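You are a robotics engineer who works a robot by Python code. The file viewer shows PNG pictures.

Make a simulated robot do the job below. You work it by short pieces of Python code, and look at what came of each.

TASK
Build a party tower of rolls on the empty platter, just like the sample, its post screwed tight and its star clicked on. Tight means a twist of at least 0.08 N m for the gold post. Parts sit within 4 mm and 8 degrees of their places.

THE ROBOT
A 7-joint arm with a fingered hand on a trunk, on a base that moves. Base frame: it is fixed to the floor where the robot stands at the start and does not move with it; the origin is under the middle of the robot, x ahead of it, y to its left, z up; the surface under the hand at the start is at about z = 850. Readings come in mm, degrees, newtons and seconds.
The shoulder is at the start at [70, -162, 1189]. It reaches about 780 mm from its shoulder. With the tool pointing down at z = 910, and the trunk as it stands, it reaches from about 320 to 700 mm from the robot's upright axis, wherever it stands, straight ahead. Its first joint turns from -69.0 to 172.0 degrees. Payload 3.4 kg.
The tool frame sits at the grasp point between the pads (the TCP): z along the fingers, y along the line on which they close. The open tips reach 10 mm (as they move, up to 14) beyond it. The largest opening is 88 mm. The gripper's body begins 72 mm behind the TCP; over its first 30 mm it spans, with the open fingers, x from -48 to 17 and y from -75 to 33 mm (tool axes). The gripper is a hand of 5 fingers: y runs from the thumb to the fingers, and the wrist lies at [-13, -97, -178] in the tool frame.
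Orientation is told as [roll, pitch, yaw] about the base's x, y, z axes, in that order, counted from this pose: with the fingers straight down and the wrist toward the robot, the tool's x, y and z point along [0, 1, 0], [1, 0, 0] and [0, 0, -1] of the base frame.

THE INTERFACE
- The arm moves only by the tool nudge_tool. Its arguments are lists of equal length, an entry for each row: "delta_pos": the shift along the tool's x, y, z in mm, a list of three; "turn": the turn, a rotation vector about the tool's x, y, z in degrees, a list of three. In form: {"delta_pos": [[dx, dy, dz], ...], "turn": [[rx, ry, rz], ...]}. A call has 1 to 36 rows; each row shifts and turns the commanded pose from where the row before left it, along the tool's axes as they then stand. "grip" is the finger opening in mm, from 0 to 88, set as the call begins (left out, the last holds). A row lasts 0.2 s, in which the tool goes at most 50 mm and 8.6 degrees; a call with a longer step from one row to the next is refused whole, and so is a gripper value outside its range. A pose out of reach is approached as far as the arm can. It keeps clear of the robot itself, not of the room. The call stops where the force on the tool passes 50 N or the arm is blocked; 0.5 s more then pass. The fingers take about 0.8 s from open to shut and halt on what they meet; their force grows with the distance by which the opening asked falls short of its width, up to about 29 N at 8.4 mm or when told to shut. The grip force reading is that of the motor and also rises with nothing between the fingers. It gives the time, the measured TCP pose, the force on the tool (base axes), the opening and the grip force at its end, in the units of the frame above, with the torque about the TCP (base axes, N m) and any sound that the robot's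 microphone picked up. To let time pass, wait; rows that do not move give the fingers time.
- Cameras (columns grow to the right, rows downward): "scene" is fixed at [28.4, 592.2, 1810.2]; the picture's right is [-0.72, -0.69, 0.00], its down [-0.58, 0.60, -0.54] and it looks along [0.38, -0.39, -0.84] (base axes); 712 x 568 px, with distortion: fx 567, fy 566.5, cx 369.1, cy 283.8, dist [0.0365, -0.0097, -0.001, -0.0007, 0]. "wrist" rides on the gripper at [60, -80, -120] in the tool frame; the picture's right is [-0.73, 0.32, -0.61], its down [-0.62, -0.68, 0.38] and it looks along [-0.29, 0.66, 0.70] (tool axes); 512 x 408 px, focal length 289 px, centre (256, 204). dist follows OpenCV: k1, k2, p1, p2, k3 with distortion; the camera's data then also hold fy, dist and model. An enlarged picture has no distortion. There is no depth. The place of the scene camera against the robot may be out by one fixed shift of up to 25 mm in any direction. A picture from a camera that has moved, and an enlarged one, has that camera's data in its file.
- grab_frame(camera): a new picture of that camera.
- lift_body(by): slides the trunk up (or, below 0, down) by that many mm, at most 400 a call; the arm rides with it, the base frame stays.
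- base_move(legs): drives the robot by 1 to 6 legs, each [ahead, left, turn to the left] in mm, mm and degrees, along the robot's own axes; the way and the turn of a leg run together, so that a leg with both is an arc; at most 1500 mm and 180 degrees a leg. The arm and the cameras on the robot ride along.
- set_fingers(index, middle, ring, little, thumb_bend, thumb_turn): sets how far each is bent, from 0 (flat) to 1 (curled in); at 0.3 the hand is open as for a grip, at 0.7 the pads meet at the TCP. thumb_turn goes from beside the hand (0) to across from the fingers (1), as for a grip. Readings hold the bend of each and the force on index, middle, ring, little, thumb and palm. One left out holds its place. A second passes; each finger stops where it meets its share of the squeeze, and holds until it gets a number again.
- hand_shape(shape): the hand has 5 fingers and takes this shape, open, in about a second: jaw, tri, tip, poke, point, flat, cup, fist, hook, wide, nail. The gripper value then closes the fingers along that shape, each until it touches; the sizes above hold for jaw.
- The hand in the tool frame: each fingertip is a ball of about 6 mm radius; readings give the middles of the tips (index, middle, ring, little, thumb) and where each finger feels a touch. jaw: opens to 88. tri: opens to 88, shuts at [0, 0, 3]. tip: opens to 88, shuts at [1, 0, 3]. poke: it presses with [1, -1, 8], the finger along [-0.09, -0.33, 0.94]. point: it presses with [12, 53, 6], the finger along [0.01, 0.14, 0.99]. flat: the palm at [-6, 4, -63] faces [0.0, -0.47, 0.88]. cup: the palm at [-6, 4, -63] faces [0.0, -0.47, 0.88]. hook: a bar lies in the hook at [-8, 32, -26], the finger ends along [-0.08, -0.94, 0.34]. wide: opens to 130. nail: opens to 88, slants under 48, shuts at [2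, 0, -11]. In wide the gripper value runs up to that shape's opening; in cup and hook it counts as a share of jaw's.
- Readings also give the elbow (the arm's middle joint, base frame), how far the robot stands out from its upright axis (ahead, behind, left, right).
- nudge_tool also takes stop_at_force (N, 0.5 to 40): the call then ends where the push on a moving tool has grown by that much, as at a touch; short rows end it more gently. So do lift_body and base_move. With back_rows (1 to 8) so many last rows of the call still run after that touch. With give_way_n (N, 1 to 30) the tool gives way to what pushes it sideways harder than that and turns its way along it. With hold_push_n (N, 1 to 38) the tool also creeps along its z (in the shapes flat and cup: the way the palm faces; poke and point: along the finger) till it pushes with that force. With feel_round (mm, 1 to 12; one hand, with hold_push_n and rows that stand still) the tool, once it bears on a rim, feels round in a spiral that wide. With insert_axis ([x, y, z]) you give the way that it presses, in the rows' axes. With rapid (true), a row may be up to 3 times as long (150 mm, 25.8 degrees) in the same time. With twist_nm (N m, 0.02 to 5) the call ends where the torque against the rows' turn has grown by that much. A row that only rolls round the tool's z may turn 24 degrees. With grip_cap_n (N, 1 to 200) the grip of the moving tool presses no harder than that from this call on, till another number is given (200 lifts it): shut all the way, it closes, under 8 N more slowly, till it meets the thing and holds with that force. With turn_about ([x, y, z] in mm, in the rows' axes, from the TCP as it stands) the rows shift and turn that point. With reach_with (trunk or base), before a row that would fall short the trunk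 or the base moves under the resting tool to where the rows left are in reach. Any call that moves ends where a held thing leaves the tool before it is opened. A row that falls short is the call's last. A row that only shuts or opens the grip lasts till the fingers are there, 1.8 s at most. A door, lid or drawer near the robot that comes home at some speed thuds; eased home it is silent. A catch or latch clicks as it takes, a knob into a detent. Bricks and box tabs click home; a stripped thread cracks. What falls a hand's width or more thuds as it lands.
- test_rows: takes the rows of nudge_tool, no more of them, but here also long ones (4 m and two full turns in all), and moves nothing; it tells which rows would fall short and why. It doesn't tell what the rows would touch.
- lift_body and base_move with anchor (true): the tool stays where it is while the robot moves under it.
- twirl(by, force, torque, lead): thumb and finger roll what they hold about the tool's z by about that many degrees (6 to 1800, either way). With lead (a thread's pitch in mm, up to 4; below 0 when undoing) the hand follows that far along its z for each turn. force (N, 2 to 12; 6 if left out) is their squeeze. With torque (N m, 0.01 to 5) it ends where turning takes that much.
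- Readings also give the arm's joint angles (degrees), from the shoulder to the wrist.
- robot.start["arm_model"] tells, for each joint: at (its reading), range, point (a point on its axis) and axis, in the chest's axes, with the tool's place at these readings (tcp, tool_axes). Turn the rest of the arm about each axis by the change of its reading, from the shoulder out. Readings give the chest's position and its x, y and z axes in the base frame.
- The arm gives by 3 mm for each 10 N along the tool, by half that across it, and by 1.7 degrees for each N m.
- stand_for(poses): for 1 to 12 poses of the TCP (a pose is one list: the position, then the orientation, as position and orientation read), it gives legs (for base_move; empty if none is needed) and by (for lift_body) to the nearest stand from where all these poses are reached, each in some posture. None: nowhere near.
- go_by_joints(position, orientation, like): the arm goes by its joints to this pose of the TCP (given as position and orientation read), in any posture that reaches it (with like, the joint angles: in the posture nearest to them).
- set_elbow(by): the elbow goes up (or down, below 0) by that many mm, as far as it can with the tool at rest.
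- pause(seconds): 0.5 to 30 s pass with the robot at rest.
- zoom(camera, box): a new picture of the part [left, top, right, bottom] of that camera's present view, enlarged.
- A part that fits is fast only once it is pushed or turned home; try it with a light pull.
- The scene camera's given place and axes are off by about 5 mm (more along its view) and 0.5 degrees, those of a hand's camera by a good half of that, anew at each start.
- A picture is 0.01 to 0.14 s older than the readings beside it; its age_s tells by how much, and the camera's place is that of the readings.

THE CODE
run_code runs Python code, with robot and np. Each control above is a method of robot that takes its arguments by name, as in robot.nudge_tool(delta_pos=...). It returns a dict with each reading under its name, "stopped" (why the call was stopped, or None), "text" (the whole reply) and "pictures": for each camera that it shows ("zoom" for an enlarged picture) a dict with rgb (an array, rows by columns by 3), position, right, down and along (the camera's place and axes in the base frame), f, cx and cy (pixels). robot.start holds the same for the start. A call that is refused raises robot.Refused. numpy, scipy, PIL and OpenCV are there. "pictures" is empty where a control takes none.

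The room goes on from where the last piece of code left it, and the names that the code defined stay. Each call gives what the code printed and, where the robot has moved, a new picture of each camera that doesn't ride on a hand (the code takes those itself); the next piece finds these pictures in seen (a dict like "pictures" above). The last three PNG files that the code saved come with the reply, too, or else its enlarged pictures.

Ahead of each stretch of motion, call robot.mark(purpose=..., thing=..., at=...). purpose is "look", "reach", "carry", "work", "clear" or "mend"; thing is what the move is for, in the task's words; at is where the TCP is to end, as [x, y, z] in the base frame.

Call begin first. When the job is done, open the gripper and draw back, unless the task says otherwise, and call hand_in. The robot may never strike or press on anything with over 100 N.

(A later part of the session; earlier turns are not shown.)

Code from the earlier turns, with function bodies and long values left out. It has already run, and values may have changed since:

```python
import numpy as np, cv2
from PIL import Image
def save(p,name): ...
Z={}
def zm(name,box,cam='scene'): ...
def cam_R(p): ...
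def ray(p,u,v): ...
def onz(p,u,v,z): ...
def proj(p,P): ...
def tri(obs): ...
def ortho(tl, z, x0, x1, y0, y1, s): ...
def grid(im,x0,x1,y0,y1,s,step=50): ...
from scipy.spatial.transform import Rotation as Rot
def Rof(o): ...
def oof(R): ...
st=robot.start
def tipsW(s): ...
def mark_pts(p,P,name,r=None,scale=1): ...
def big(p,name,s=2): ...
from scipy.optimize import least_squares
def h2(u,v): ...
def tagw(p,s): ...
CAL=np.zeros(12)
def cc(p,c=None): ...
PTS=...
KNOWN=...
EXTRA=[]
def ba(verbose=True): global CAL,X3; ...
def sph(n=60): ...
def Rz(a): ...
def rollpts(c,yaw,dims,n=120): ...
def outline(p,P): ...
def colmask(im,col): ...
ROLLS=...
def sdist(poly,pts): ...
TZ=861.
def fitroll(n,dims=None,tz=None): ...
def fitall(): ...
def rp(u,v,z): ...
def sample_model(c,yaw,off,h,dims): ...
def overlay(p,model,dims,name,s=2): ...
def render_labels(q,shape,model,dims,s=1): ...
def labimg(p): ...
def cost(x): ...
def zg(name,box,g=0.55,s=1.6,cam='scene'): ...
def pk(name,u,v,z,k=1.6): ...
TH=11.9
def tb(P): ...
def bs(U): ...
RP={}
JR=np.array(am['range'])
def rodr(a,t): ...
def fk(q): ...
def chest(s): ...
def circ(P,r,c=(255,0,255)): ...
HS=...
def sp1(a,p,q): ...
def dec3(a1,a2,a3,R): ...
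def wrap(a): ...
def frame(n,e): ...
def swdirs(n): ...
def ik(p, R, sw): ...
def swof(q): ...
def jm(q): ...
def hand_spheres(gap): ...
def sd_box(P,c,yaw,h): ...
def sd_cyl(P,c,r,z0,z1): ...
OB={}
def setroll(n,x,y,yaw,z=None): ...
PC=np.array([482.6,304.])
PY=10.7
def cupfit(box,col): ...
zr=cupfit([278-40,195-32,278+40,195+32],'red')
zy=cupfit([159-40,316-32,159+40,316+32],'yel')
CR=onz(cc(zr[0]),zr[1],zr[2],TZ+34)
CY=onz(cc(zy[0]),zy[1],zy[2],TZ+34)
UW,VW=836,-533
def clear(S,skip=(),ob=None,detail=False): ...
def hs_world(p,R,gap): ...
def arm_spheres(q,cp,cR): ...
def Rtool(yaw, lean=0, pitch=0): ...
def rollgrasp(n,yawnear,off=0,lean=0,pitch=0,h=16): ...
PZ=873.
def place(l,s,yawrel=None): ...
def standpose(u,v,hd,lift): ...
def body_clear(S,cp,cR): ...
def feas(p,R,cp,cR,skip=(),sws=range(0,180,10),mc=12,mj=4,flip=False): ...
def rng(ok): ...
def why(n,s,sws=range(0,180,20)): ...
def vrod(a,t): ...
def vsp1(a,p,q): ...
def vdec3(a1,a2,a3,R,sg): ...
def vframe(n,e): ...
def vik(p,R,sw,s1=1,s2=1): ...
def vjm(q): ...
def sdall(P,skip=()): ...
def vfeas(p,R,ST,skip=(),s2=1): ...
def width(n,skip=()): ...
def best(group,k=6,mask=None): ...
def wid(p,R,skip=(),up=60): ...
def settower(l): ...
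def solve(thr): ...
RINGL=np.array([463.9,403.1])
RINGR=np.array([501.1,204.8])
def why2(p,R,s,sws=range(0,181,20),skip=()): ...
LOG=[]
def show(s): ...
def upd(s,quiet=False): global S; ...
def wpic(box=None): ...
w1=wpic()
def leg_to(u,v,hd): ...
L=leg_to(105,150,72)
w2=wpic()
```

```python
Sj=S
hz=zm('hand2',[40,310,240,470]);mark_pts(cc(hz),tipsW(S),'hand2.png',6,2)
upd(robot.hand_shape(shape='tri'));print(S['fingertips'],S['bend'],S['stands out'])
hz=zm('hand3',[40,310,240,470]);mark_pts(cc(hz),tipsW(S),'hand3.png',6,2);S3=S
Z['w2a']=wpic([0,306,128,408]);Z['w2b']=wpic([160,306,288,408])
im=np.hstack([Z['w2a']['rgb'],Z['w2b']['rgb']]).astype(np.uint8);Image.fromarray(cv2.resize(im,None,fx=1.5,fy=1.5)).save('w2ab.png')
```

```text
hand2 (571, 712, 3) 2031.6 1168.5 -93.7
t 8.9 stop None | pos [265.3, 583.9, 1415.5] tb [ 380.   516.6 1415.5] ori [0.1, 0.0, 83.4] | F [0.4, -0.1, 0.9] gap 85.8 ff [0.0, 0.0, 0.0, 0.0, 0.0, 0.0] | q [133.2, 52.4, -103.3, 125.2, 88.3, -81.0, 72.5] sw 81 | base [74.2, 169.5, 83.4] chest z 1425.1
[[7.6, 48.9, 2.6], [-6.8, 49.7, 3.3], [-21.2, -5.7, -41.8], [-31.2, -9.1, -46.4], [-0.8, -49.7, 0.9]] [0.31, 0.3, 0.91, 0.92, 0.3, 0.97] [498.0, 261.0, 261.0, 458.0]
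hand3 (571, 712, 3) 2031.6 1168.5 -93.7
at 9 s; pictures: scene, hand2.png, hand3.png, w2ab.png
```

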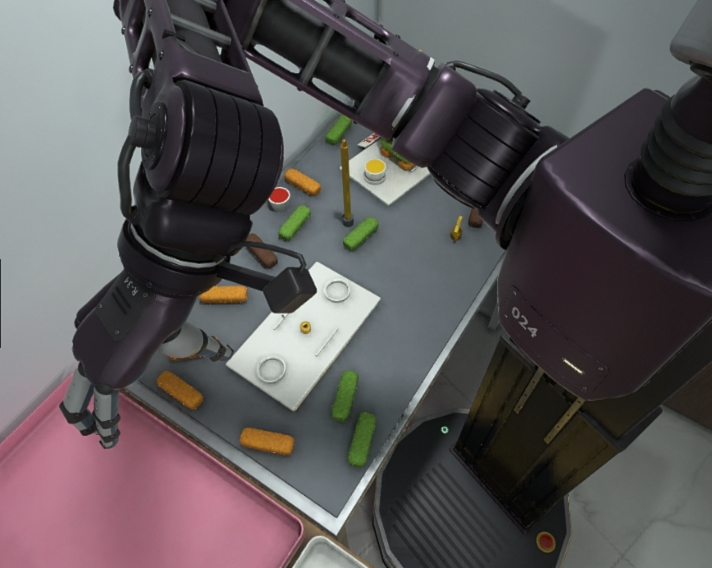

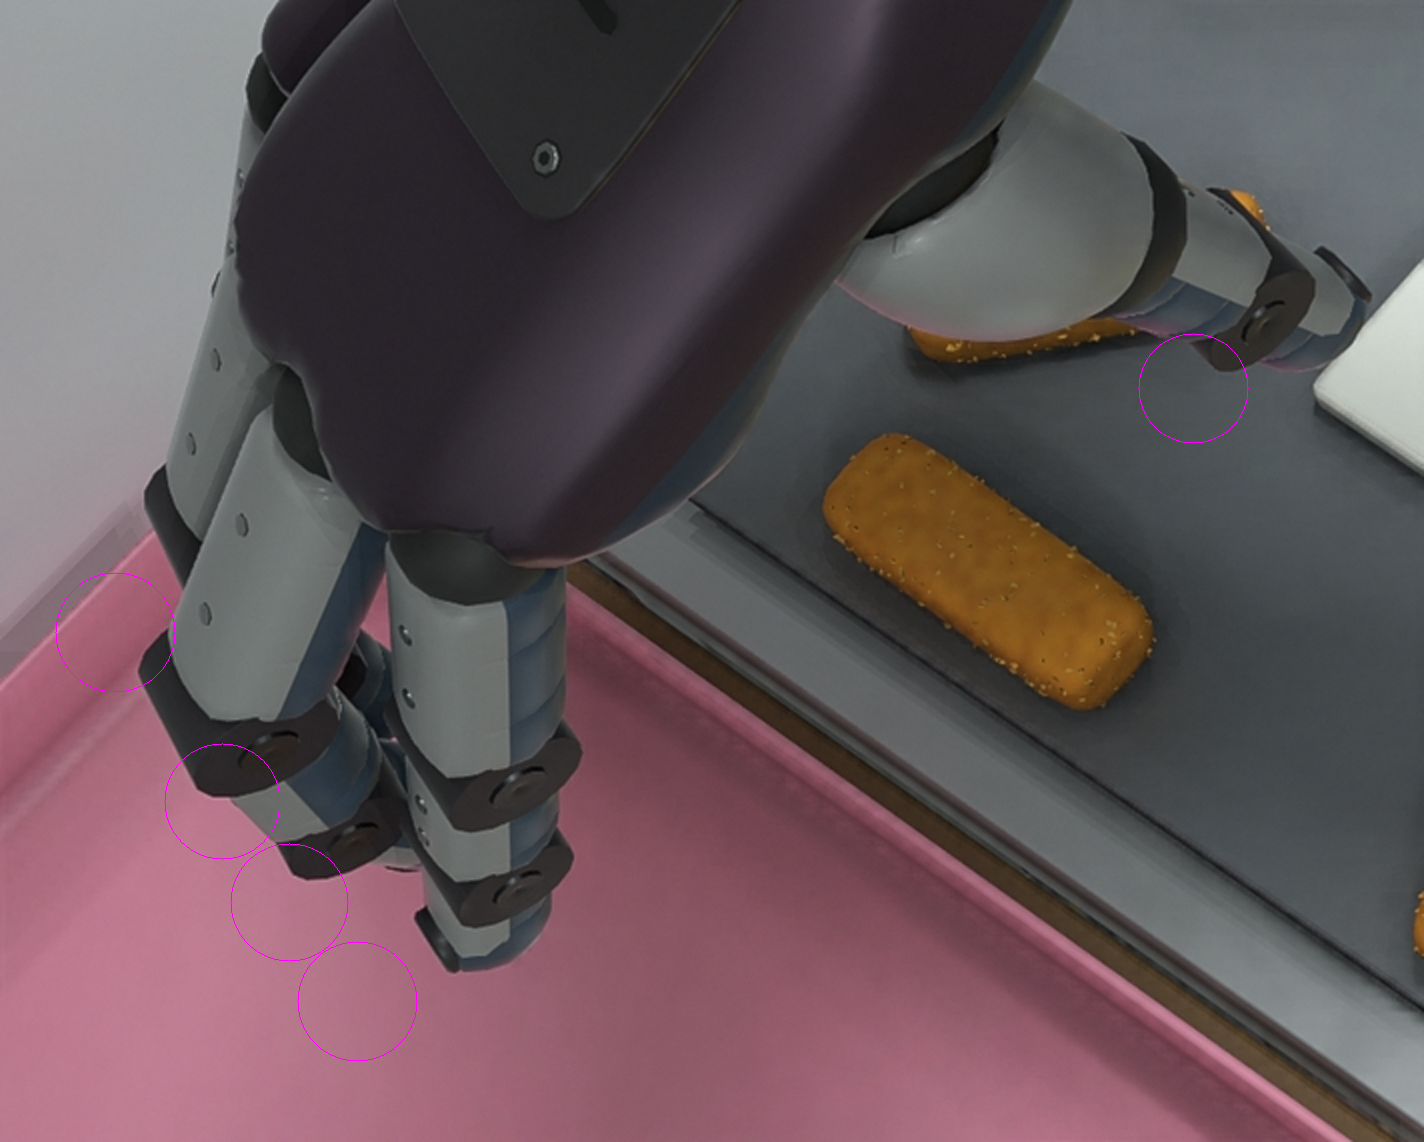

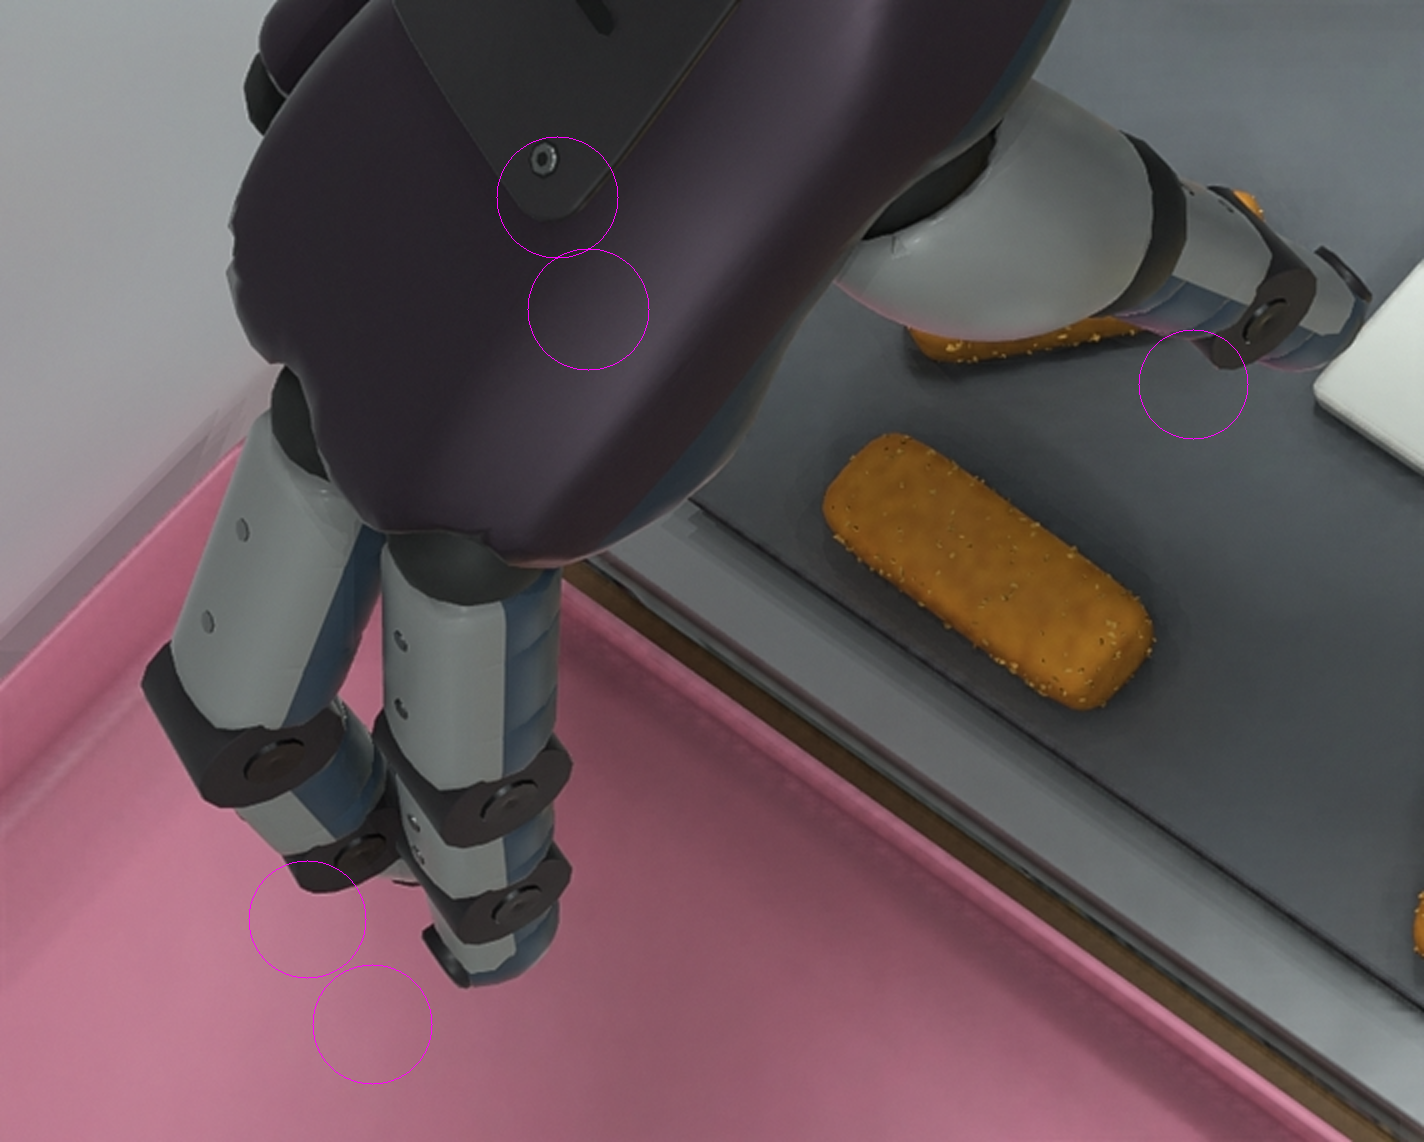

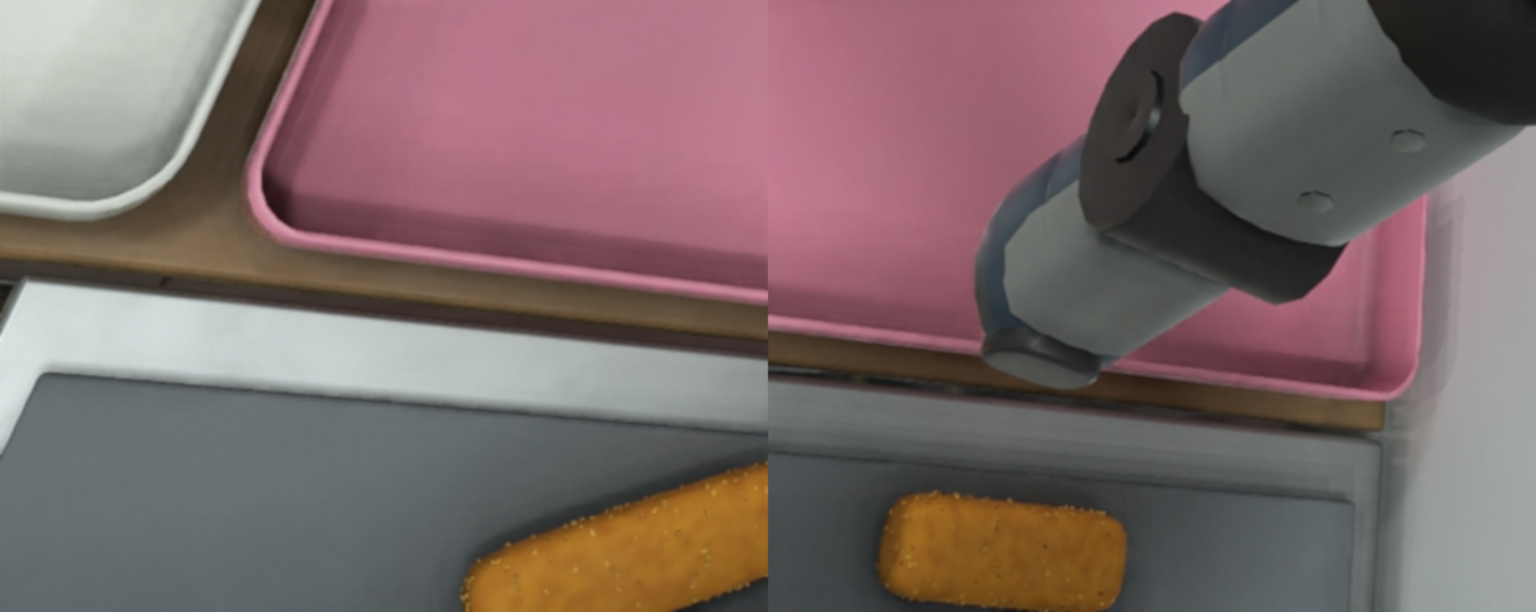

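```python
def h15(u,v): return ((u+.5)/1.5-.5,(v+.5)/1.5-.5)
def h16(u,v): return ((u+.5)/1.6-.5,(v+.5)/1.6-.5)
PTS['matNL']=[(Z['base'],*h16(104,774)),(Z['w2a'],*h15(42,373))]
PTS['matFL']=[(Z['farleft'],*h16(370,617)),(Z['w2b'],*h15(1353-768,502))]
for k in('w2a','w2b'): Z[k]['stand']=1
T3=tipsW(S3)
KN2=[(Z['hand3'],*h2(497,927),T3[0],1.0,1),(Z['hand3'],*h2(1311,318),T3[4],1.2,1)]
def vkey(p): return tuple(np.round(p['toolP'],1))
def ba2(drift=0.01,verbose=True):
    global CAL,X3,DR,VO
    names=list(PTS);views=sorted({vkey(p) for n in names for p,_,_ in PTS[n] if 'toolP' in p});nv=len(views)
    nst=1+max([p.get('stand',0) for n in names for p,_,_ in PTS[n]])
    X0=np.array([tri([(cc(p),u,v) for p,u,v in PTS[n]])[0] for n in names])
    def dT(P,d): return (P-np.array([100,170,0]))@Rz(d[2]).T+np.array([100+d[0],170+d[1],0])
    def res(x):
        c=x[:12];vo=x[12:12+6*nv].reshape(-1,6);dr=np.vstack([np.zeros(3),x[12+6*nv:12+6*nv+3*(nst-1)].reshape(-1,3)]);X=x[12+6*nv+3*(nst-1):].reshape(-1,3);r=[];cache={}
        def C(p):
            if id(p) not in cache:
                q=cc(p,c)
                if 'toolP' in p:
                    o=vo[views.index(vkey(p))];d=dr[p.get('stand',0)];q['position']=dT(q['position']+o[:3],d)
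                    q['right'],q['down'],q['along']=cam_R(q)@Rot.from_rotvec(np.radians(o[3:])).as_matrix().T@Rz(d[2]).T
                cache[id(p)]=q
            return cache[id(p)]
        for n,P in zip(names,X):
            for p,u,v in PTS[n]:
                q=C(p);d=np.linalg.norm(P-q['position']);r+=list((proj(q,P)[0]-[u,v])*d/q['f']/0.4)
        for p,u,v,P,s in KNOWN:
            q=cc(p,c);d=np.linalg.norm(P-q['position']);r+=list((proj(q,P)[0]-[u,v])*d/q['f']/s)
        for p,u,v,P,s,k in KN2:
            q=C(p);P=dT(P,dr[k]);d=np.linalg.norm(P-q['position']);r+=list((proj(q,P)[0]-[u,v])*d/q['f']/s)
        D=dict(zip(names,X))
        for f in EXTRA: r+=list(np.atleast_1d(f(D)))
        r+=list(c[:3]/13)+list(c[3:6]/0.35)+list(c[6:9]/2)+list(c[9:12]/0.2)+list((vo/[.5,.5,.5,.08,.08,.08]).ravel())+list((np.diff(dr,axis=0)/[drift,drift,drift/8]).ravel())
        return np.array(r)
    s=least_squares(res,np.r_[CAL,np.zeros(6*nv+3*(nst-1)),X0.ravel()],loss='soft_l1',x_scale='jac')
    CAL=s.x[:12];X3=dict(zip(names,s.x[12+6*nv+3*(nst-1):].reshape(-1,3)));DR=s.x[12+6*nv:12+6*nv+3*(nst-1)]
    cov=np.linalg.inv(s.jac.T@s.jac)
    print('cal',np.round(CAL,2).tolist());print('sd',np.round(np.sqrt(np.diag(cov))[:12],2).tolist(),'cost',round(s.cost,1),'drift',DR.round(2).tolist());print(np.round(s.x[12:12+6*nv].reshape(-1,6),2).tolist())
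    if verbose:
        for n in names: print(n,X3[n],tri([(cc(p),u,v) for p,u,v in PTS[n]])[1])
EXTRA.append(lambda D:[(D['matNL'][2]-D['matFL'][2])/0.7,(D['cupR'][2]-D['matFL'][2]-34)/2.5])
ba2(5,False);print(X3['matNL'],X3['cNL']);ba2(0.01)
```

```text
cal [8.34, -3.87, 15.3, 0.21, 0.04, 0.56, 1.67, -1.59, -1.04, 0.13, 0.11, 0.03]
sd [3.23, 3.47, 2.16, 0.1, 0.11, 0.2, 0.91, 1.32, 1.12, 0.12, 0.1, 0.17] cost 29.1 drift [-0.4, -4.86, 0.16]
[[-0.04, -0.03, -0.07, -0.01, 0.03, 0.01], [-0.39, -0.11, -0.06, 0.04, 0.03, -0.04], [0.09, -0.01, 0.1, -0.07, -0.01, 0.0]]
[200.2 498.5 856. ] [585.9 -27.5 866.4]
cal [8.81, 1.29, 17.06, 0.15, 0.05, 0.37, 2.36, -2.39, -2.06, 0.15, 0.12, 0.1]
sd [1.46, 1.35, 1.69, 0.08, 0.11, 0.09, 0.81, 1.28, 1.0, 0.12, 0.1, 0.11] cost 30.7 drift [-0.0, -0.0, 0.0]
[[-0.06, -0.06, -0.04, -0.02, 0.03, 0.04], [-0.33, -0.08, 0.16, 0.04, 0.02, -0.06], [0.15, 0.02, -0.05, -0.06, -0.01, -0.01]]
startop [ 661.1 -165.3 1148.2] [0.3, 0.64, 0.76]
starL [ 662.3 -143.7 1131.3] [0.32, 0.42, 0.36]
starR [ 662.1 -189.4 1130. ] [0.34, 0.48, 0.4]
yel [663.3 -63.9 902.1] [0.22, 0.61, 0.41]
red [ 659.7 -269.   902.2] [1.01, 0.92, 1.23]
lstar [426.8 -68.9 914.2] [0.27, 0.59, 0.42]
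lstarL [417.2 -48.2 898.7] [0.09, 0.55, 0.59]
lstarR [436.  -89.1 898.5] [0.19, 0.58, 0.49]
cFL [742.9 -29.6 866.1] [0.14, 0.44, 0.36]
cNL [585.8 -26.8 866.1] [0.24, 0.39, 0.36]
cNR [ 581.9 -302.8  866.2] [0.26, 0.55, 0.36]
r1 [ 613.2 -131.9  873.5] [0.24, 0.55, 0.64]
r2 [ 612.9 -200.1  873. ] [1.16, 0.46, 0.76]
posttop [ 618.1   67.2 1083.1] [0.55, 0.31, 0.46]
stand [618.3  67.3 876.2] [0.75, 1.16, 1.25]
cupR [761.4 136.9 889.3] [0.2, 0.2]
matNL [200.6 502.  855.6] [0.29, 0.29]
matFL [710.2 608.1 855.6] [0.35, 0.35]
at 9 s; pictures: none, as the robot has not moved
```

```python
from scipy.spatial.transform import Slerp
def remeasure():
    global PC,PY,RINGL,RINGR,CR,CY,UW,VW,SAM,POST,STAR
    for n in ROLLS:
        if n in OB and OB[n][1][2]<TZ+25 and n not in DONE: RP[n]=fitroll(n,[90.6,30.7,25.6,9])[0];setroll(n,*RP[n])
    e=cc(Z['e_c']);er,el=cc(Z['e_r']),cc(Z['e_l'])
    r=[onz(e,u,v,PZ+4.5) for u,v in [(99,313),(257,129),(398,501),(552,307)]]
    RINGR=onz(er,293.5,282,PZ+8.5)[:2];RINGL=onz(el,350,241,PZ+8.5)[:2];PC=(np.mean(r,0)[:2]+(RINGR+RINGL)/2)/2;PY=np.degrees(np.arctan2(*(RINGL-RINGR)[::-1]))-90
    CR=onz(cc(zr[0]),zr[1],zr[2],TZ+34);CY=onz(cc(zy[0]),zy[1],zy[2],TZ+34)
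    SAM=(X3['yel']+X3['red'])[:2]/2;POST=X3['posttop'][:2].copy();STAR=X3['lstar'][:2].copy()
    OB['sample']=('box',np.array([*SAM,PZ+100]),-1.0,np.array([45.5,45.5,101]));OB['splat']=('box',np.array([*SAM,PZ-6]),-1.0,np.array([79,138,6]))
    OB['spost']=('cyl',SAM,12,1070,1115);OB['sstar']=('box',np.array([*SAM,1127]),-1.0,np.array([4,24,22]))
    OB['syel']=('cyl',X3['yel'][:2],24,860,903);OB['sred']=('cyl',X3['red'][:2],24,860,903);OB['sign']=('box',np.array([SAM[0]+94,SAM[1],TZ+7]),-1.0,np.array([12,58,10]))
    if 'post' not in DONE: OB['post']=('cyl',POST,7,850,1097)
    OB['stand']=('cyl',POST,11,850,877)
    OB['plat']=('box',np.array([*PC,PZ-6]),PY,np.array([79,138,6]));OB['socket']=('cyl',PC,10,850,PZ+16)
    OB['star']=('box',np.array([*STAR,TZ+29]),25,np.array([11,24,29]))
    if 'red' not in DONE: OB['red']=('cyl',CR[:2],23,850,TZ+34)
    if 'yel' not in DONE: OB['yel']=('cyl',CY[:2],23,850,TZ+34)
    print('PC',PC,PY,'rings',RINGL,RINGR,np.linalg.norm(RINGL-RINGR),'cups',CY,CR,tb(CY),tb(CR))
    print('walls',tb(pk('farleft',248,640,TZ-6)),tb(pk('corner',592,207,TZ-6)),tb(pk('corner',0,805,TZ-6)),tb(pk('base',500,203,0)),'steel',tb(pk('farleft',266,660,TZ-6)),tb(pk('farleft',915,0,TZ-6)))
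DONE=[];TZ=855.8;PZ=868.;remeasure()
for n in RP: print(n,RP[n],tb([*RP[n][:2],0])[:2])
OB['tray']=('box',bs([560,750,850]),TH,np.array([280,270,40]))
def hand_spheres(gap,shape='tri'):
    t=gap/2+6;kn=max(t+5,32+(gap-30)*0.36);S_=[list(h) for h in HS[:9]]
    for x,dz in((7,3),(-7,4)):
        S_+=[[x,t,dz,6.5],[x,t+2,dz-13,7.5],[x+(2 if x>0 else -2),(t+2+kn)/2+1,dz-24,7.5],[x+(2 if x>0 else -2),kn,-36,8],[x+(2 if x>0 else -2),(kn+22)/2,-52,9]]
    S_+=[[-22,-5,-42,7],[-24,8,-32,8],[-26,22,-36,9],[-32,-9,-46,7],[-36,4,-40,8],[-39,16,-46,9]]
    S_+=[[0,-t,2,6.5],[0,-t-1,-13,8.5],[0,-(t+1)*0.75-0.25*36,-33,10],[0,-(t+1)*0.35-0.65*36,-60,17]]
    return np.array(S_,float)
def meas(): return np.array(S['position'],float),Rof(S['orientation'])
def mkpath(wps,vmax=42,wmax=7.5,blend=60,acc=14,vend=None):
    # wps: list of (p,R); corners rounded; eased speed; returns poses per row
    P=np.array([w[0] for w in wps],float);Rs=Rot.from_matrix([w[1] for w in wps]);K=vmax/wmax
    seg=np.array([max(np.linalg.norm(P[i+1]-P[i]),K*np.degrees((Rs[i].inv()*Rs[i+1]).magnitude()),1e-3) for i in range(len(P)-1)]);cum=np.r_[0,np.cumsum(seg)]
    sl=Slerp(cum,Rs)
    def lin(s): s=min(max(s,0),cum[-1]);return np.array([np.interp(s,cum,P[:,k]) for k in range(3)]),sl(s)
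    def at(s):
        for i in range(1,len(P)-1):
            b=min(blend,seg[i-1]*(0.5 if i>1 else 0.7),seg[i]*(0.5 if i<len(P)-2 else 0.7))
            if abs(s-cum[i])<b:
                t=(s-cum[i]+b)/(2*b);(p0,r0),(p1,r1)=lin(cum[i]-b+t*b),lin(cum[i]+t*b)
                return p0+(p1-p0)*t,r0*Rot.from_rotvec((r0.inv()*r1).as_rotvec()*t)
        return lin(s)
    Lt=cum[-1];ve=acc*0.7 if vend is None else vend
    for n in range(1,200):
        k=np.arange(n);v=np.minimum(np.minimum(acc*(k+0.8),ve+acc*(n-1-k)),vmax)
        if v.sum()>=Lt: break
    ss=np.cumsum(v)/v.sum()*Lt
    return [(p,r.as_matrix()) for p,r in map(at,ss)]
def rows(start,path):
    p,R=start;dp=[];tr=[]
    for p1,R1 in path:
        dp.append((R.T@(p1-p)).round(3).tolist());tr.append(np.degrees(Rot.from_matrix(R.T@R1).as_rotvec()).round(4).tolist());p,R=p1,R1
    return dp,tr
def jac(q):
    p,R,pts,axs=fk(q);return np.vstack([np.cross(axs,p-pts).T,axs.T*200]),p,R
def simarm(path,q=None,cpR=None):
    q=np.array(S['joint angles'],float) if q is None else q.copy();cp,cR=chest(S) if cpR is None else cpR;out=[]
    for p,R in path:
        pl=(p-cp)@cR;Rl=cR.T@R
        for it in range(25):
            J,p0,R0_=jac(q);e=np.r_[pl-p0,200*Rot.from_matrix(Rl@R0_.T).as_rotvec()]
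            if np.linalg.norm(e)<0.3: break
            e*=min(1,15/np.linalg.norm(e));w=np.ones(7)
            for k in range(3):
                dq=np.degrees(w*(J.T@np.linalg.solve((J*w)@J.T+25*np.eye(6),e)));bad=((q+dq<JR[:,0])|(q+dq>JR[:,1]))&(w>0)
                if not bad.any(): break
                w[bad]=0
            q=np.clip(q+dq,JR[:,0],JR[:,1])
        out.append((q.copy(),np.linalg.norm(e)))
    return out
def check(path,gap,skip=(),held=None,verbose=False,start=None,q=None,cpR=None,test=True):
    cp,cR=chest(S) if cpR is None else cpR;sim=simarm(path,q,cpR);hw=[];aw=[];hl=[]
    for i,((p,R),(qq,e)) in enumerate(zip(path,sim)):
        h=clear(hs_world(p,R,gap),skip);a=clear(arm_spheres(qq,cp,cR));hw.append((*h,i));aw.append((*a,i))
        if held is not None:
            H=held.copy();H[:,:3]=p+H[:,:3]@R.T;hl.append((*clear(H,tuple(skip)),i))
        if verbose: print(i,tb(p),qq.round(),'sw',round(swof(qq)),'e',round(e,1),h,a,hl[-1] if hl else '')
    print(len(path),'rows; hand',min(hw),'arm',min(aw),'held',(sorted(hl)[:3] if hl else ''),'ikerr',round(max(e for _,e in sim),1),'q end',sim[-1][0].round(),'sw',round(swof(sim[-1][0])))
    if test and cpR is None:
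        dp,tr=rows(meas() if start is None else start,path);print('test:',robot.test_rows(delta_pos=dp[:36],turn=tr[:36])['text'].split('\n')[0])
    return sim
def go(path,quiet=False,start=None,**kw):
    dp,tr=rows(meas() if start is None else start,path);s=upd(robot.nudge_tool(delta_pos=dp,turn=tr,**kw),quiet)
    p,R=meas();print('   err',p-path[-1][0],np.degrees(Rot.from_matrix(R@path[-1][1].T).as_rotvec()).round(2).tolist());return s
gy=np.array([*CY[:2],TZ+26]);Ry=Rtool(TH-3)
path=mkpath([meas(),(bs([640,340,1080]),Rtool(TH+10)),(gy+bs([-12,0,50]),Ry)])
check(path,60,verbose=True);
```

```text
PC [483.1 312. ] 10.489575657344616 rings [464.4 412.7] [501.7 211.2] 204.85804632489973 cups [692.7 492.8 889.8] [761.4 137.1 889.8] [779.4 339.4 889.8] [773.3 -22.9 889.8]
walls [846.8 470.2 849.8] [ 842.4 -539.5  849.8] [ 843.3 -252.1  849.8] [ 382.1 -531.1    0. ] steel [838.3 471.8 849.8] [837.8 219.5 849.8]
o1 [ 769.2   63.4 -172.4] [765.7 -96.6]
o2 [ 657.9  373.2 -134.3] [720.7 229.5]
o3 [601.9 484.6  56.2] [688.9 350.1]
o4 [ 553.4  551.4 -169.9] [655.2 425.4]
o5 [ 370.4  502.6 -147. ] [466.1 415.5]
o6 [ 525.9 -268.8   86.9] [ 459.2 -371.5]
g1 [ 871.  -266.5  101.9] [ 797.3 -440.4]
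g2 [ 833.3 -112.3  107.1] [ 792.3 -281.8]
g3 [693.5 154.6 104.6] [710.5   8.3]
g4 [571.1  75.1  93.8] [574.3 -44.3]
g5 [334.1 352.8 121.2] [399.7 276.3]
g6 [256.9 387.6 120.2] [331.3 326.3]
b1 [688.8 253.  174.7] [726.1 105.6]
b2 [ 457.7 -353.   101.3] [ 375.1 -439.8]
b3 [ 433.7 -233.  -173.9] [ 376.4 -317.5]
b4 [ 432.7 -152.8  115.8] [ 391.9 -238.7]
0 [ 386.   512.6 1407.8] [ 133.   54. -104.  126.   87.  -81.   74.] sw 81 e 0.2 (398.6, 'farwall', 6) (217.6, 'farwall', 4) 
1 [ 399.5  503.4 1390.4] [ 133.   56. -107.  129.   84.  -81.   77.] sw 81 e 0.2 (384.8, 'farwall', 6) (211.1, 'farwall', 4) 
2 [ 420.4  489.2 1363.3] [ 134.   60. -113.  134.   79.  -81.   82.] sw 81 e 0.2 (363.5, 'farwall', 6) (202.4, 'farwall', 4) 
3 [ 442.9  473.9 1334.4] [ 135.   65. -120.  137.   74.  -81.   86.] sw 80 e 0.0 (341.1, 'farwall', 6) (194.9, 'farwall', 4) 
4 [ 465.3  458.7 1305.4] [ 136.   69. -127.  139.   67.  -81.   90.] sw 80 e 0.0 (318.9, 'farwall', 6) (189.0, 'farwall', 4) 
5 [ 487.8  443.4 1276.4] [ 137.   73. -135.  141.   61.  -81.   94.] sw 79 e 0.0 (297.1, 'farwall', 6) (184.7, 'farwall', 4) 
6 [ 510.2  428.2 1247.4] [ 137.   77. -142.  140.   54.  -81.   97.] sw 79 e 0.0 (275.5, 'farwall', 6) (181.9, 'farwall', 4) 
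7 [ 532.7  412.9 1218.5] [ 136.   81. -147.  139.   48.  -81.   99.] sw 78 e 0.0 (254.2, 'farwall', 6) (180.8, 'farwall', 4) 
8 [ 555.2  397.6 1189.5] [ 130.   85. -147.  137.   42.  -81.  100.] sw 78 e 0.0 (231.3, 'farwall', 17) (181.8, 'farwall', 4) 
9 [ 577.6  382.4 1160.5] [ 125.   88. -147.  133.   38.  -79.  103.] sw 77 e 0.0 (207.7, 'farwall', 17) (183.9, 'farwall', 4) 
10 [ 600.1  367.1 1131.5] [ 119.   89. -147.  129.   34.  -76.  107.] sw 73 e 0.0 (184.6, 'farwall', 17) (185.2, 'farwall', 4) 
11 [ 622.8  353.2 1102.4] [ 113.   88. -147.  123.   31.  -71.  113.] sw 68 e 0.2 (161.5, 'farwall', 17) (184.5, 'farwall', 4) 
12 [ 646.7  344.1 1073. ] [ 106.   85. -147.  116.   30.  -66.  119.] sw 61 e 0.1 (137.6, 'farwall', 17) (181.5, 'farwall', 4) 
13 [ 671.7  340.1 1043.2] [  99.   80. -147.  107.   30.  -59.  126.] sw 52 e 0.2 (112.8, 'farwall', 17) (178.5, 'farwall', 4) 
14 [ 697.5  339.7 1013.1] [  92.   74. -147.   96.   32.  -51.  132.] sw 44 e 0.0 (87.1, 'farwall', 17) (177.9, 'farwall', 4) 
15 [723.4 339.6 983. ] [  84.   67. -146.   84.   35.  -43.  136.] sw 36 e 0.0 (61.6, 'farwall', 17) (168.3, 'farwall', 0) 
16 [746.7 339.5 955.9] [  77.   62. -145.   72.   40.  -36.  137.] sw 28 e 0.0 (38.4, 'farwall', 12) (151.7, 'farwall', 0) 
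17 [761.4 339.4 938.8] [  71.   57. -145.   63.   46.  -31.  136.] sw 23 e 0.0 (23.5, 'farwall', 12) (141.7, 'farwall', 0) 
18 [767.4 339.4 931.8] [  69.   56. -145.   58.   50.  -29.  134.] sw 21 e 0.0 (17.4, 'farwall', 12) (137.8, 'farwall', 0) 
19 rows; hand (17.4, 'farwall', 12, 18) arm (137.8, 'farwall', 0, 18) held  ikerr 0.2 q end [  69.   56. -145.   58.   50.  -29.  134.] sw 21
test: every row is in reach
at 9 s; pictures: scene
```

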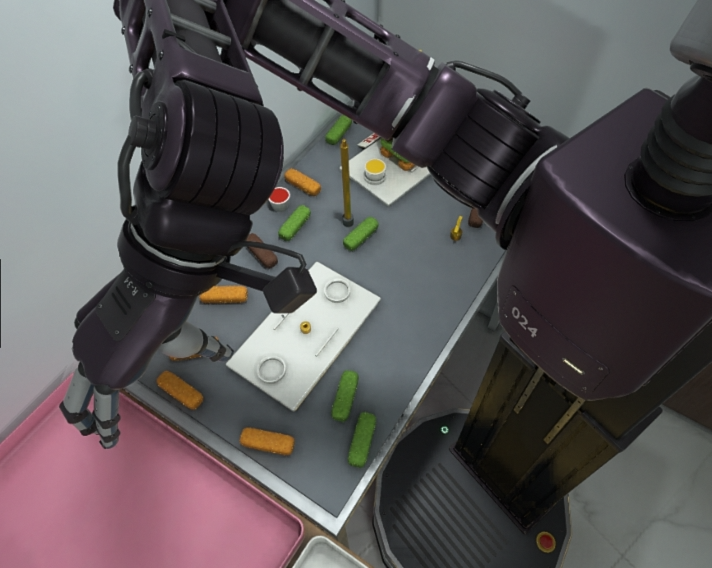

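```python
UW,VW=842,-535
robot.mark(purpose='reach',thing='yellow dip',at=gy.round(1).tolist())
go(path,grip=62);print(S['fingertips'],S['stands out'],S['elbow'])
w3=wpic()
def circ3(c,r,z,n=48): t=np.linspace(0,2*np.pi,n,endpoint=False);return np.c_[c[0]+r*np.cos(t),c[1]+r*np.sin(t),np.full(n,z)]
def draw(p,polys,name,s=2,pts=None):
    q=cc(p);im=cv2.resize(np.asarray(p['rgb']).astype(np.uint8),None,fx=s,fy=s,interpolation=cv2.INTER_CUBIC)
    for P in polys:
        uv=proj(q,P) if P.shape[1]==3 else P
        cv2.polylines(im,[(((uv+.5)*s-.5)*8).round().astype(np.int32)],True,(255,0,255),1,cv2.LINE_AA,3)
    if name: Image.fromarray(im).save(name)
    return im
def rollo(p,n,dims=[90.6,30.7,25.6,9]): o=OB[n];return outline(cc(p),rollpts(o[1],o[2],dims))
draw(w3,[circ3(CY,23.5,TZ+34),circ3(CY,19.5,TZ),rollo(w3,'o3')],'w3.png');
```

```text
t 11.5 stop None | pos [429.6, 516.5, 1226.8] tb [ 526.9  416.8 1226.8] ori [0.3, 0.3, 49.0] | F [0.4, -1.2, -1.0] gap 61.2 ff [0.0, 0.0, 0.0, 0.0, 0.0, 0.0] | q [137.9, 79.9, -146.9, 139.9, 50.3, -80.8, 98.0] sw 79 | base [74.1, 169.5, 83.4] chest z 1424.7
    out of reach, approached as far as the arm can row 8 (row 8: joint 3, 6 at its end (1 is at the shoulder); short by 10.0 mm and 2.0 degrees)
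    joints allow a turn about the tool's z of [0.0, -150.0]
   err [-251.3   26.2  295. ] [0.12, 0.42, 40.1]
[[7.3, 36.3, 2.9], [-6.7, 37.4, 3.2], [-21.5, -6.6, -45.9], [-30.8, -7.5, -52.1], [0.0, -37.4, 2.8]] [436.0, 261.0, 261.0, 535.0] [548.6, 248.6, 1457.8]
at 12 s; pictures: scene, w3.png
```

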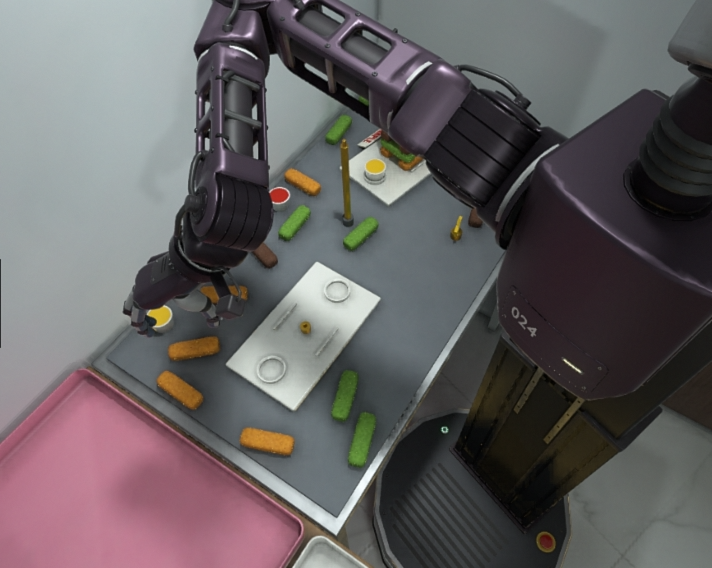

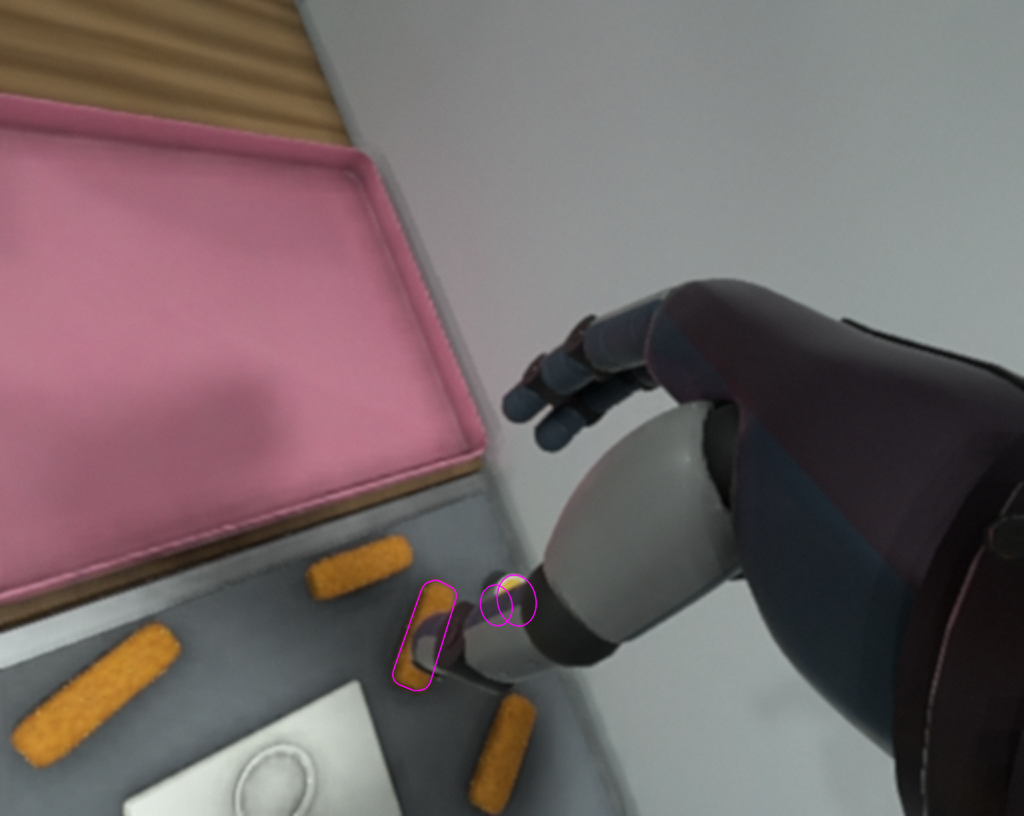

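```python
def margins(sim):
    M=np.array([np.sort(np.minimum(q-JR[:,0],JR[:,1]-q))[:2] for q,e in sim]);return M
hov=(gy+bs([-12,0,50]),Ry)
for via in [None,([590,390,1120],35),([570,380,1100],35),([620,380,1100],30),([640,370,1080],20),([600,340,1080],30)]:
    w=[meas()]+([] if via is None else [(bs(via[0]),Rtool(TH+via[1]))])+[hov]
    path=mkpath(w);sim=simarm(path);M=margins(sim);print(via,len(path),M[:,0].round(),M[:,1].round(),sim[-1][0].round(),round(swof(sim[-1][0])))
# wrist pictures for calibration from here
Z['w3a']=wpic([50,310,220,408]);draw(Z['w3a'],[circ3(RINGL,26,PZ+8.5),circ3(RINGL,21.3,PZ+6)],'w3a.png');
```

```text
None 12 [0. 0. 0. 0. 0. 0. 0. 0. 1. 2. 2. 2.] [ 1.  2.  5. 10. 15. 20. 26. 32. 38. 36. 37. 38.] [  69.   56. -145.   59.   49.  -29.  134.] 22
([590, 390, 1120], 35) 12 [0. 0. 0. 0. 0. 0. 0. 1. 2. 2. 2. 2.] [ 1.  3.  8. 14. 20. 24. 29. 34. 38. 36. 37. 38.] [  69.   56. -145.   59.   49.  -29.  134.] 22
([570, 380, 1100], 35) 13 [0. 0. 0. 0. 0. 0. 0. 0. 1. 2. 2. 2. 2.] [ 1.  3.  7. 11. 16. 20. 25. 29. 34. 36. 35. 36. 38.] [  69.   56. -145.   59.   49.  -29.  134.] 22
([620, 380, 1100], 30) 12 [0. 0. 0. 0. 0. 0. 0. 0. 1. 2. 3. 3.] [ 1.  3.  7. 13. 19. 24. 29. 34. 39. 36. 37. 38.] [  69.   56. -144.   59.   49.  -29.  134.] 22
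([640, 370, 1080], 20) 12 [0. 0. 0. 0. 0. 0. 0. 0. 1. 2. 2. 2.] [ 1.  2.  5. 10. 15. 20. 26. 32. 38. 36. 37. 38.] [  69.   56. -145.   59.   49.  -29.  134.] 22
([600, 340, 1080], 30) 13 [0. 0. 0. 0. 0. 0. 0. 0. 0. 1. 2. 2. 2.] [ 1.  1.  4.  8. 14. 19. 24. 29. 34. 36. 34. 36. 38.] [  69.   56. -145.   59.   49.  -29.  134.] 22
at 12 s; pictures: w3a.png
```

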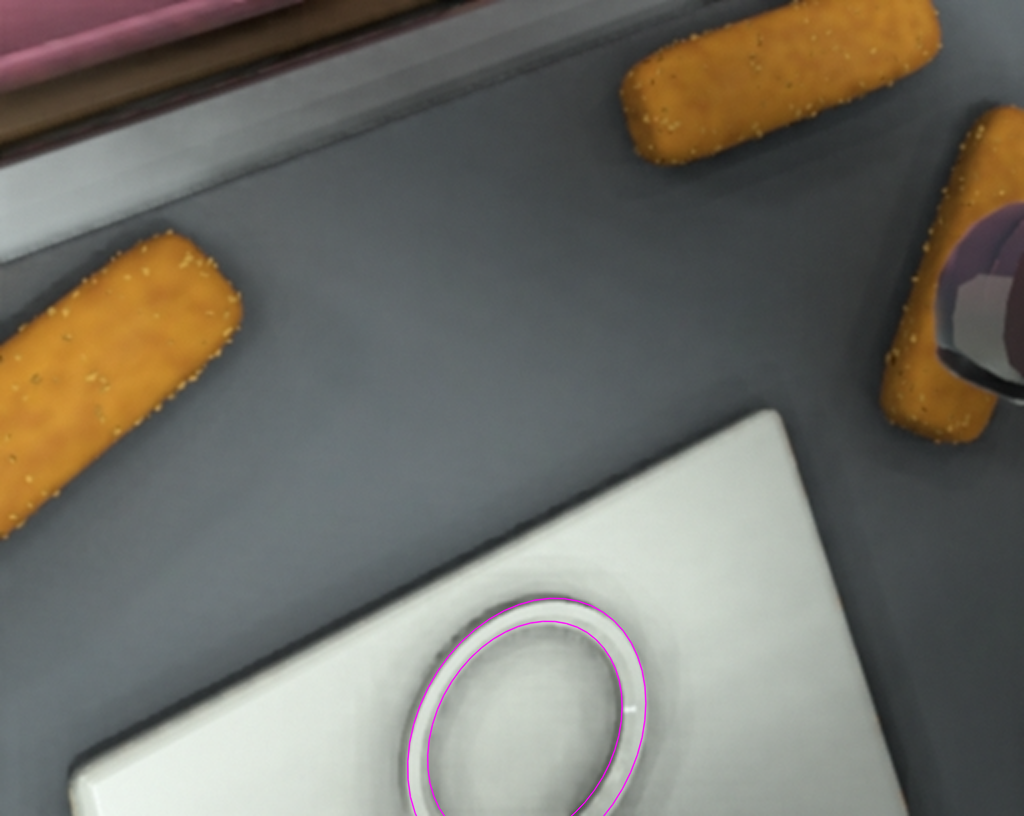

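```python
path=mkpath([meas(),(bs([590,390,1120]),Rtool(TH+35)),(gy+bs([-18,0,55]),Ry)])
check(path,62)
go(path);print(S['fingertips'],S['stands out'],S['elbow'])
w3=wpic()
draw(w3,[circ3(CY,23.5,TZ+34),circ3(CY,19.5,TZ),rollo(w3,'o3')],'w3.png');
```

```text
12 rows; hand (28.7, 'farwall', 12, 11) arm (147.7, 'farwall', 0, 11) held  ikerr 0.3 q end [  71.   57. -144.   62.   47.  -31.  135.] sw 24
test: every row is in reach
t 14.4 stop None | pos [675.3, 489.4, 936.8] tb [761.7 339.6 936.8] ori [0.0, -0.2, 8.5] | F [-0.8, -0.5, 0.5] gap 61.2 ff [0.0, 0.1, 0.0, 0.0, 0.1, 0.0] | q [60.1, 62.4, -121.6, 62.8, 42.2, -38.1, 125.7] sw 39 | base [74.1, 169.5, 83.4] chest z 1425.3
    joints allow a turn about the tool's z of [50.0, -80.0]
   err [0.2 0.3 0. ] [0.03, -0.2, -0.4]
[[7.3, 36.3, 2.9], [-6.7, 37.4, 3.2], [-21.5, -6.6, -45.9], [-30.8, -7.5, -52.1], [0.0, -37.4, 2.8]] [439.0, 261.0, 261.0, 621.0] [521.5, 324.1, 1331.0]
at 14 s; pictures: scene, w3.png
```

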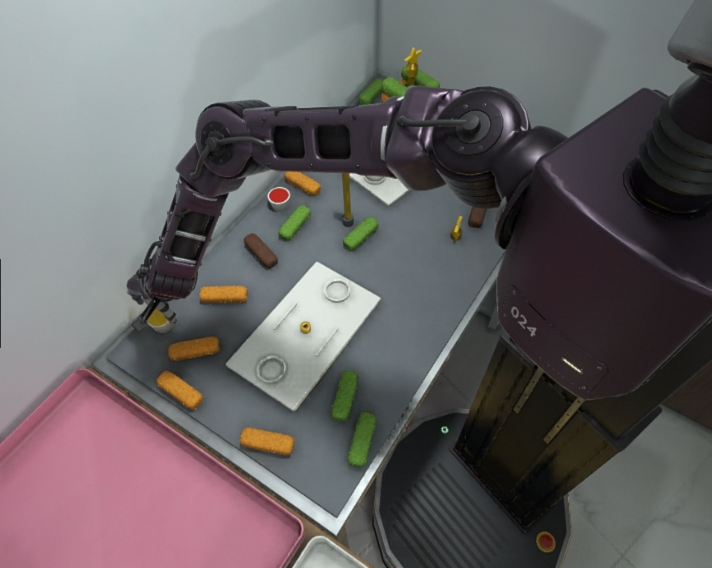

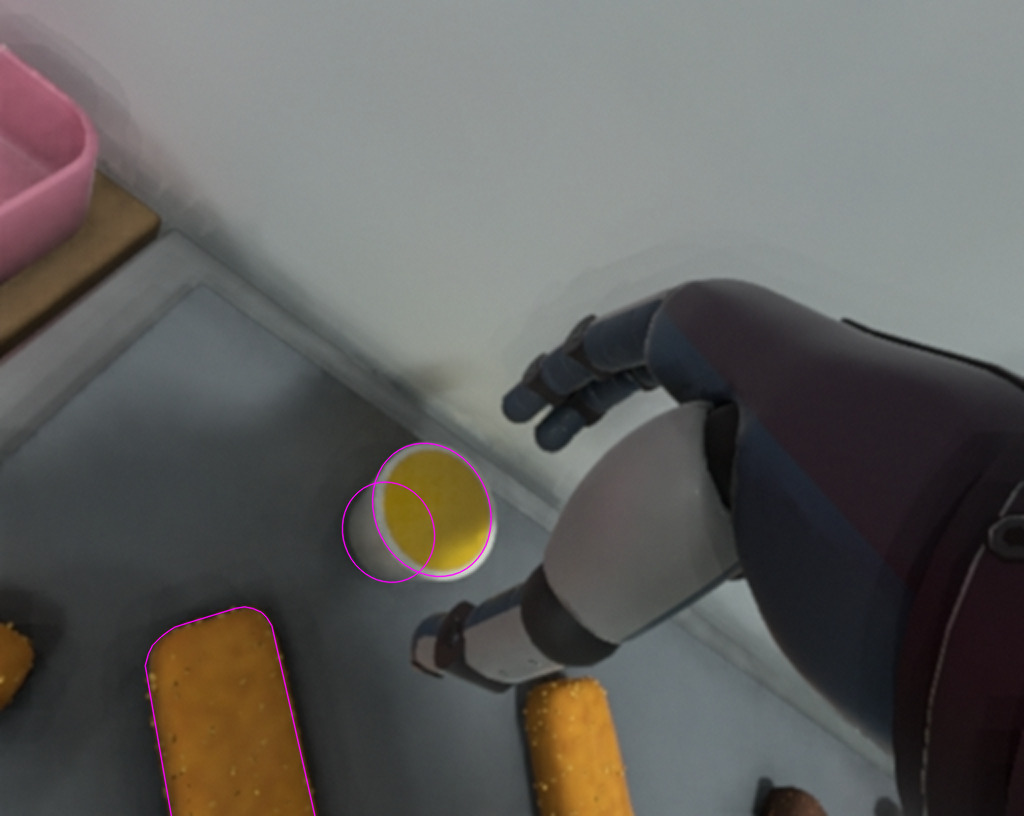

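```python
def cupcen(p,c3,col):
    q=cc(p);im=cv2.GaussianBlur(np.asarray(p['rgb']).astype(np.float32),(0,0),1.0);r,g,b=im[...,0],im[...,1],im[...,2]
    m=((r>2*g)&(r>50)) if col=='red' else ((g>1.7*b)&(g>0.7*r)&(r>g*0.98)&(r>50))
    k,lab=cv2.connectedComponents(m.astype(np.uint8));u,v=proj(q,c3)[0].round().astype(int);l=lab[v,u]
    cs,_=cv2.findContours((lab==l).astype(np.uint8),cv2.RETR_EXTERNAL,cv2.CHAIN_APPROX_NONE);return max(cs,key=len)[:,0,:].astype(float)
def wzoom(P,half=60):
    q=cc(wpic());u,v=proj(q,P)[0];u=np.clip(u,half,512-half);v=np.clip(v,half*.8,408-half*.8)
    return wpic([u-half,v-half*.8,u+half,v+half*.8])
def fitcirc(views,c0,r0,fixr=False):
    def res(x):
        out=[]
        for p,ct in views:
            q=cc(p);W=np.array([onz(q,u,v,x[2]) for u,v in ct[::6]]);out.append(np.linalg.norm(W[:,:2]-x[:2],axis=1)-(r0 if fixr else x[3]))
        return np.concatenate(out)
    s=least_squares(res,[*c0,r0],loss='cauchy',f_scale=0.3);return s.x,np.sqrt(np.mean(s.fun**2))
wz=wzoom(CY,55);x,e=fitcirc([(wz,cupcen(wz,CY,'yel')),(zy[0],cupcen(zy[0],CY,'yel'))],CY,21);print(x,e,CY)
PTS['cupY']=[zy,(wz,*proj(cc(wz),fitcirc([(wz,cupcen(wz,CY,'yel'))],x[:3],x[3],True)[0][:3])[0])]
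gy=np.array([x[0],x[1],TZ+25]);RL=x[3]
path=mkpath([meas(),(gy+[0,0,22],Ry),(gy,Ry)],vmax=22,acc=9,blend=20)
check(path,62,skip=('yel','table'))
if np.linalg.norm(x[:2]-CY[:2])<3:
    go(path)
    upd(robot.nudge_tool(delta_pos=[[0,0,0]],turn=[[0,0,0]],grip=30,grip_cap_n=6));print(S['text'])
    w3=wpic();big(w3,'w3.png')
```

```text
[688.6 493.  897.3  20.6] 0.6573839434472992 [692.7 492.8 889.8]
5 rows; hand (14.6, 'farwall', 12, 3) arm (141.5, 'farwall', 0, 2) held  ikerr 0.1 q end [  47.   48. -121.   32.   62.  -24.  112.] sw 29
test: every row is in reach
at 14 s; pictures: scene, 090_zoom.png
```

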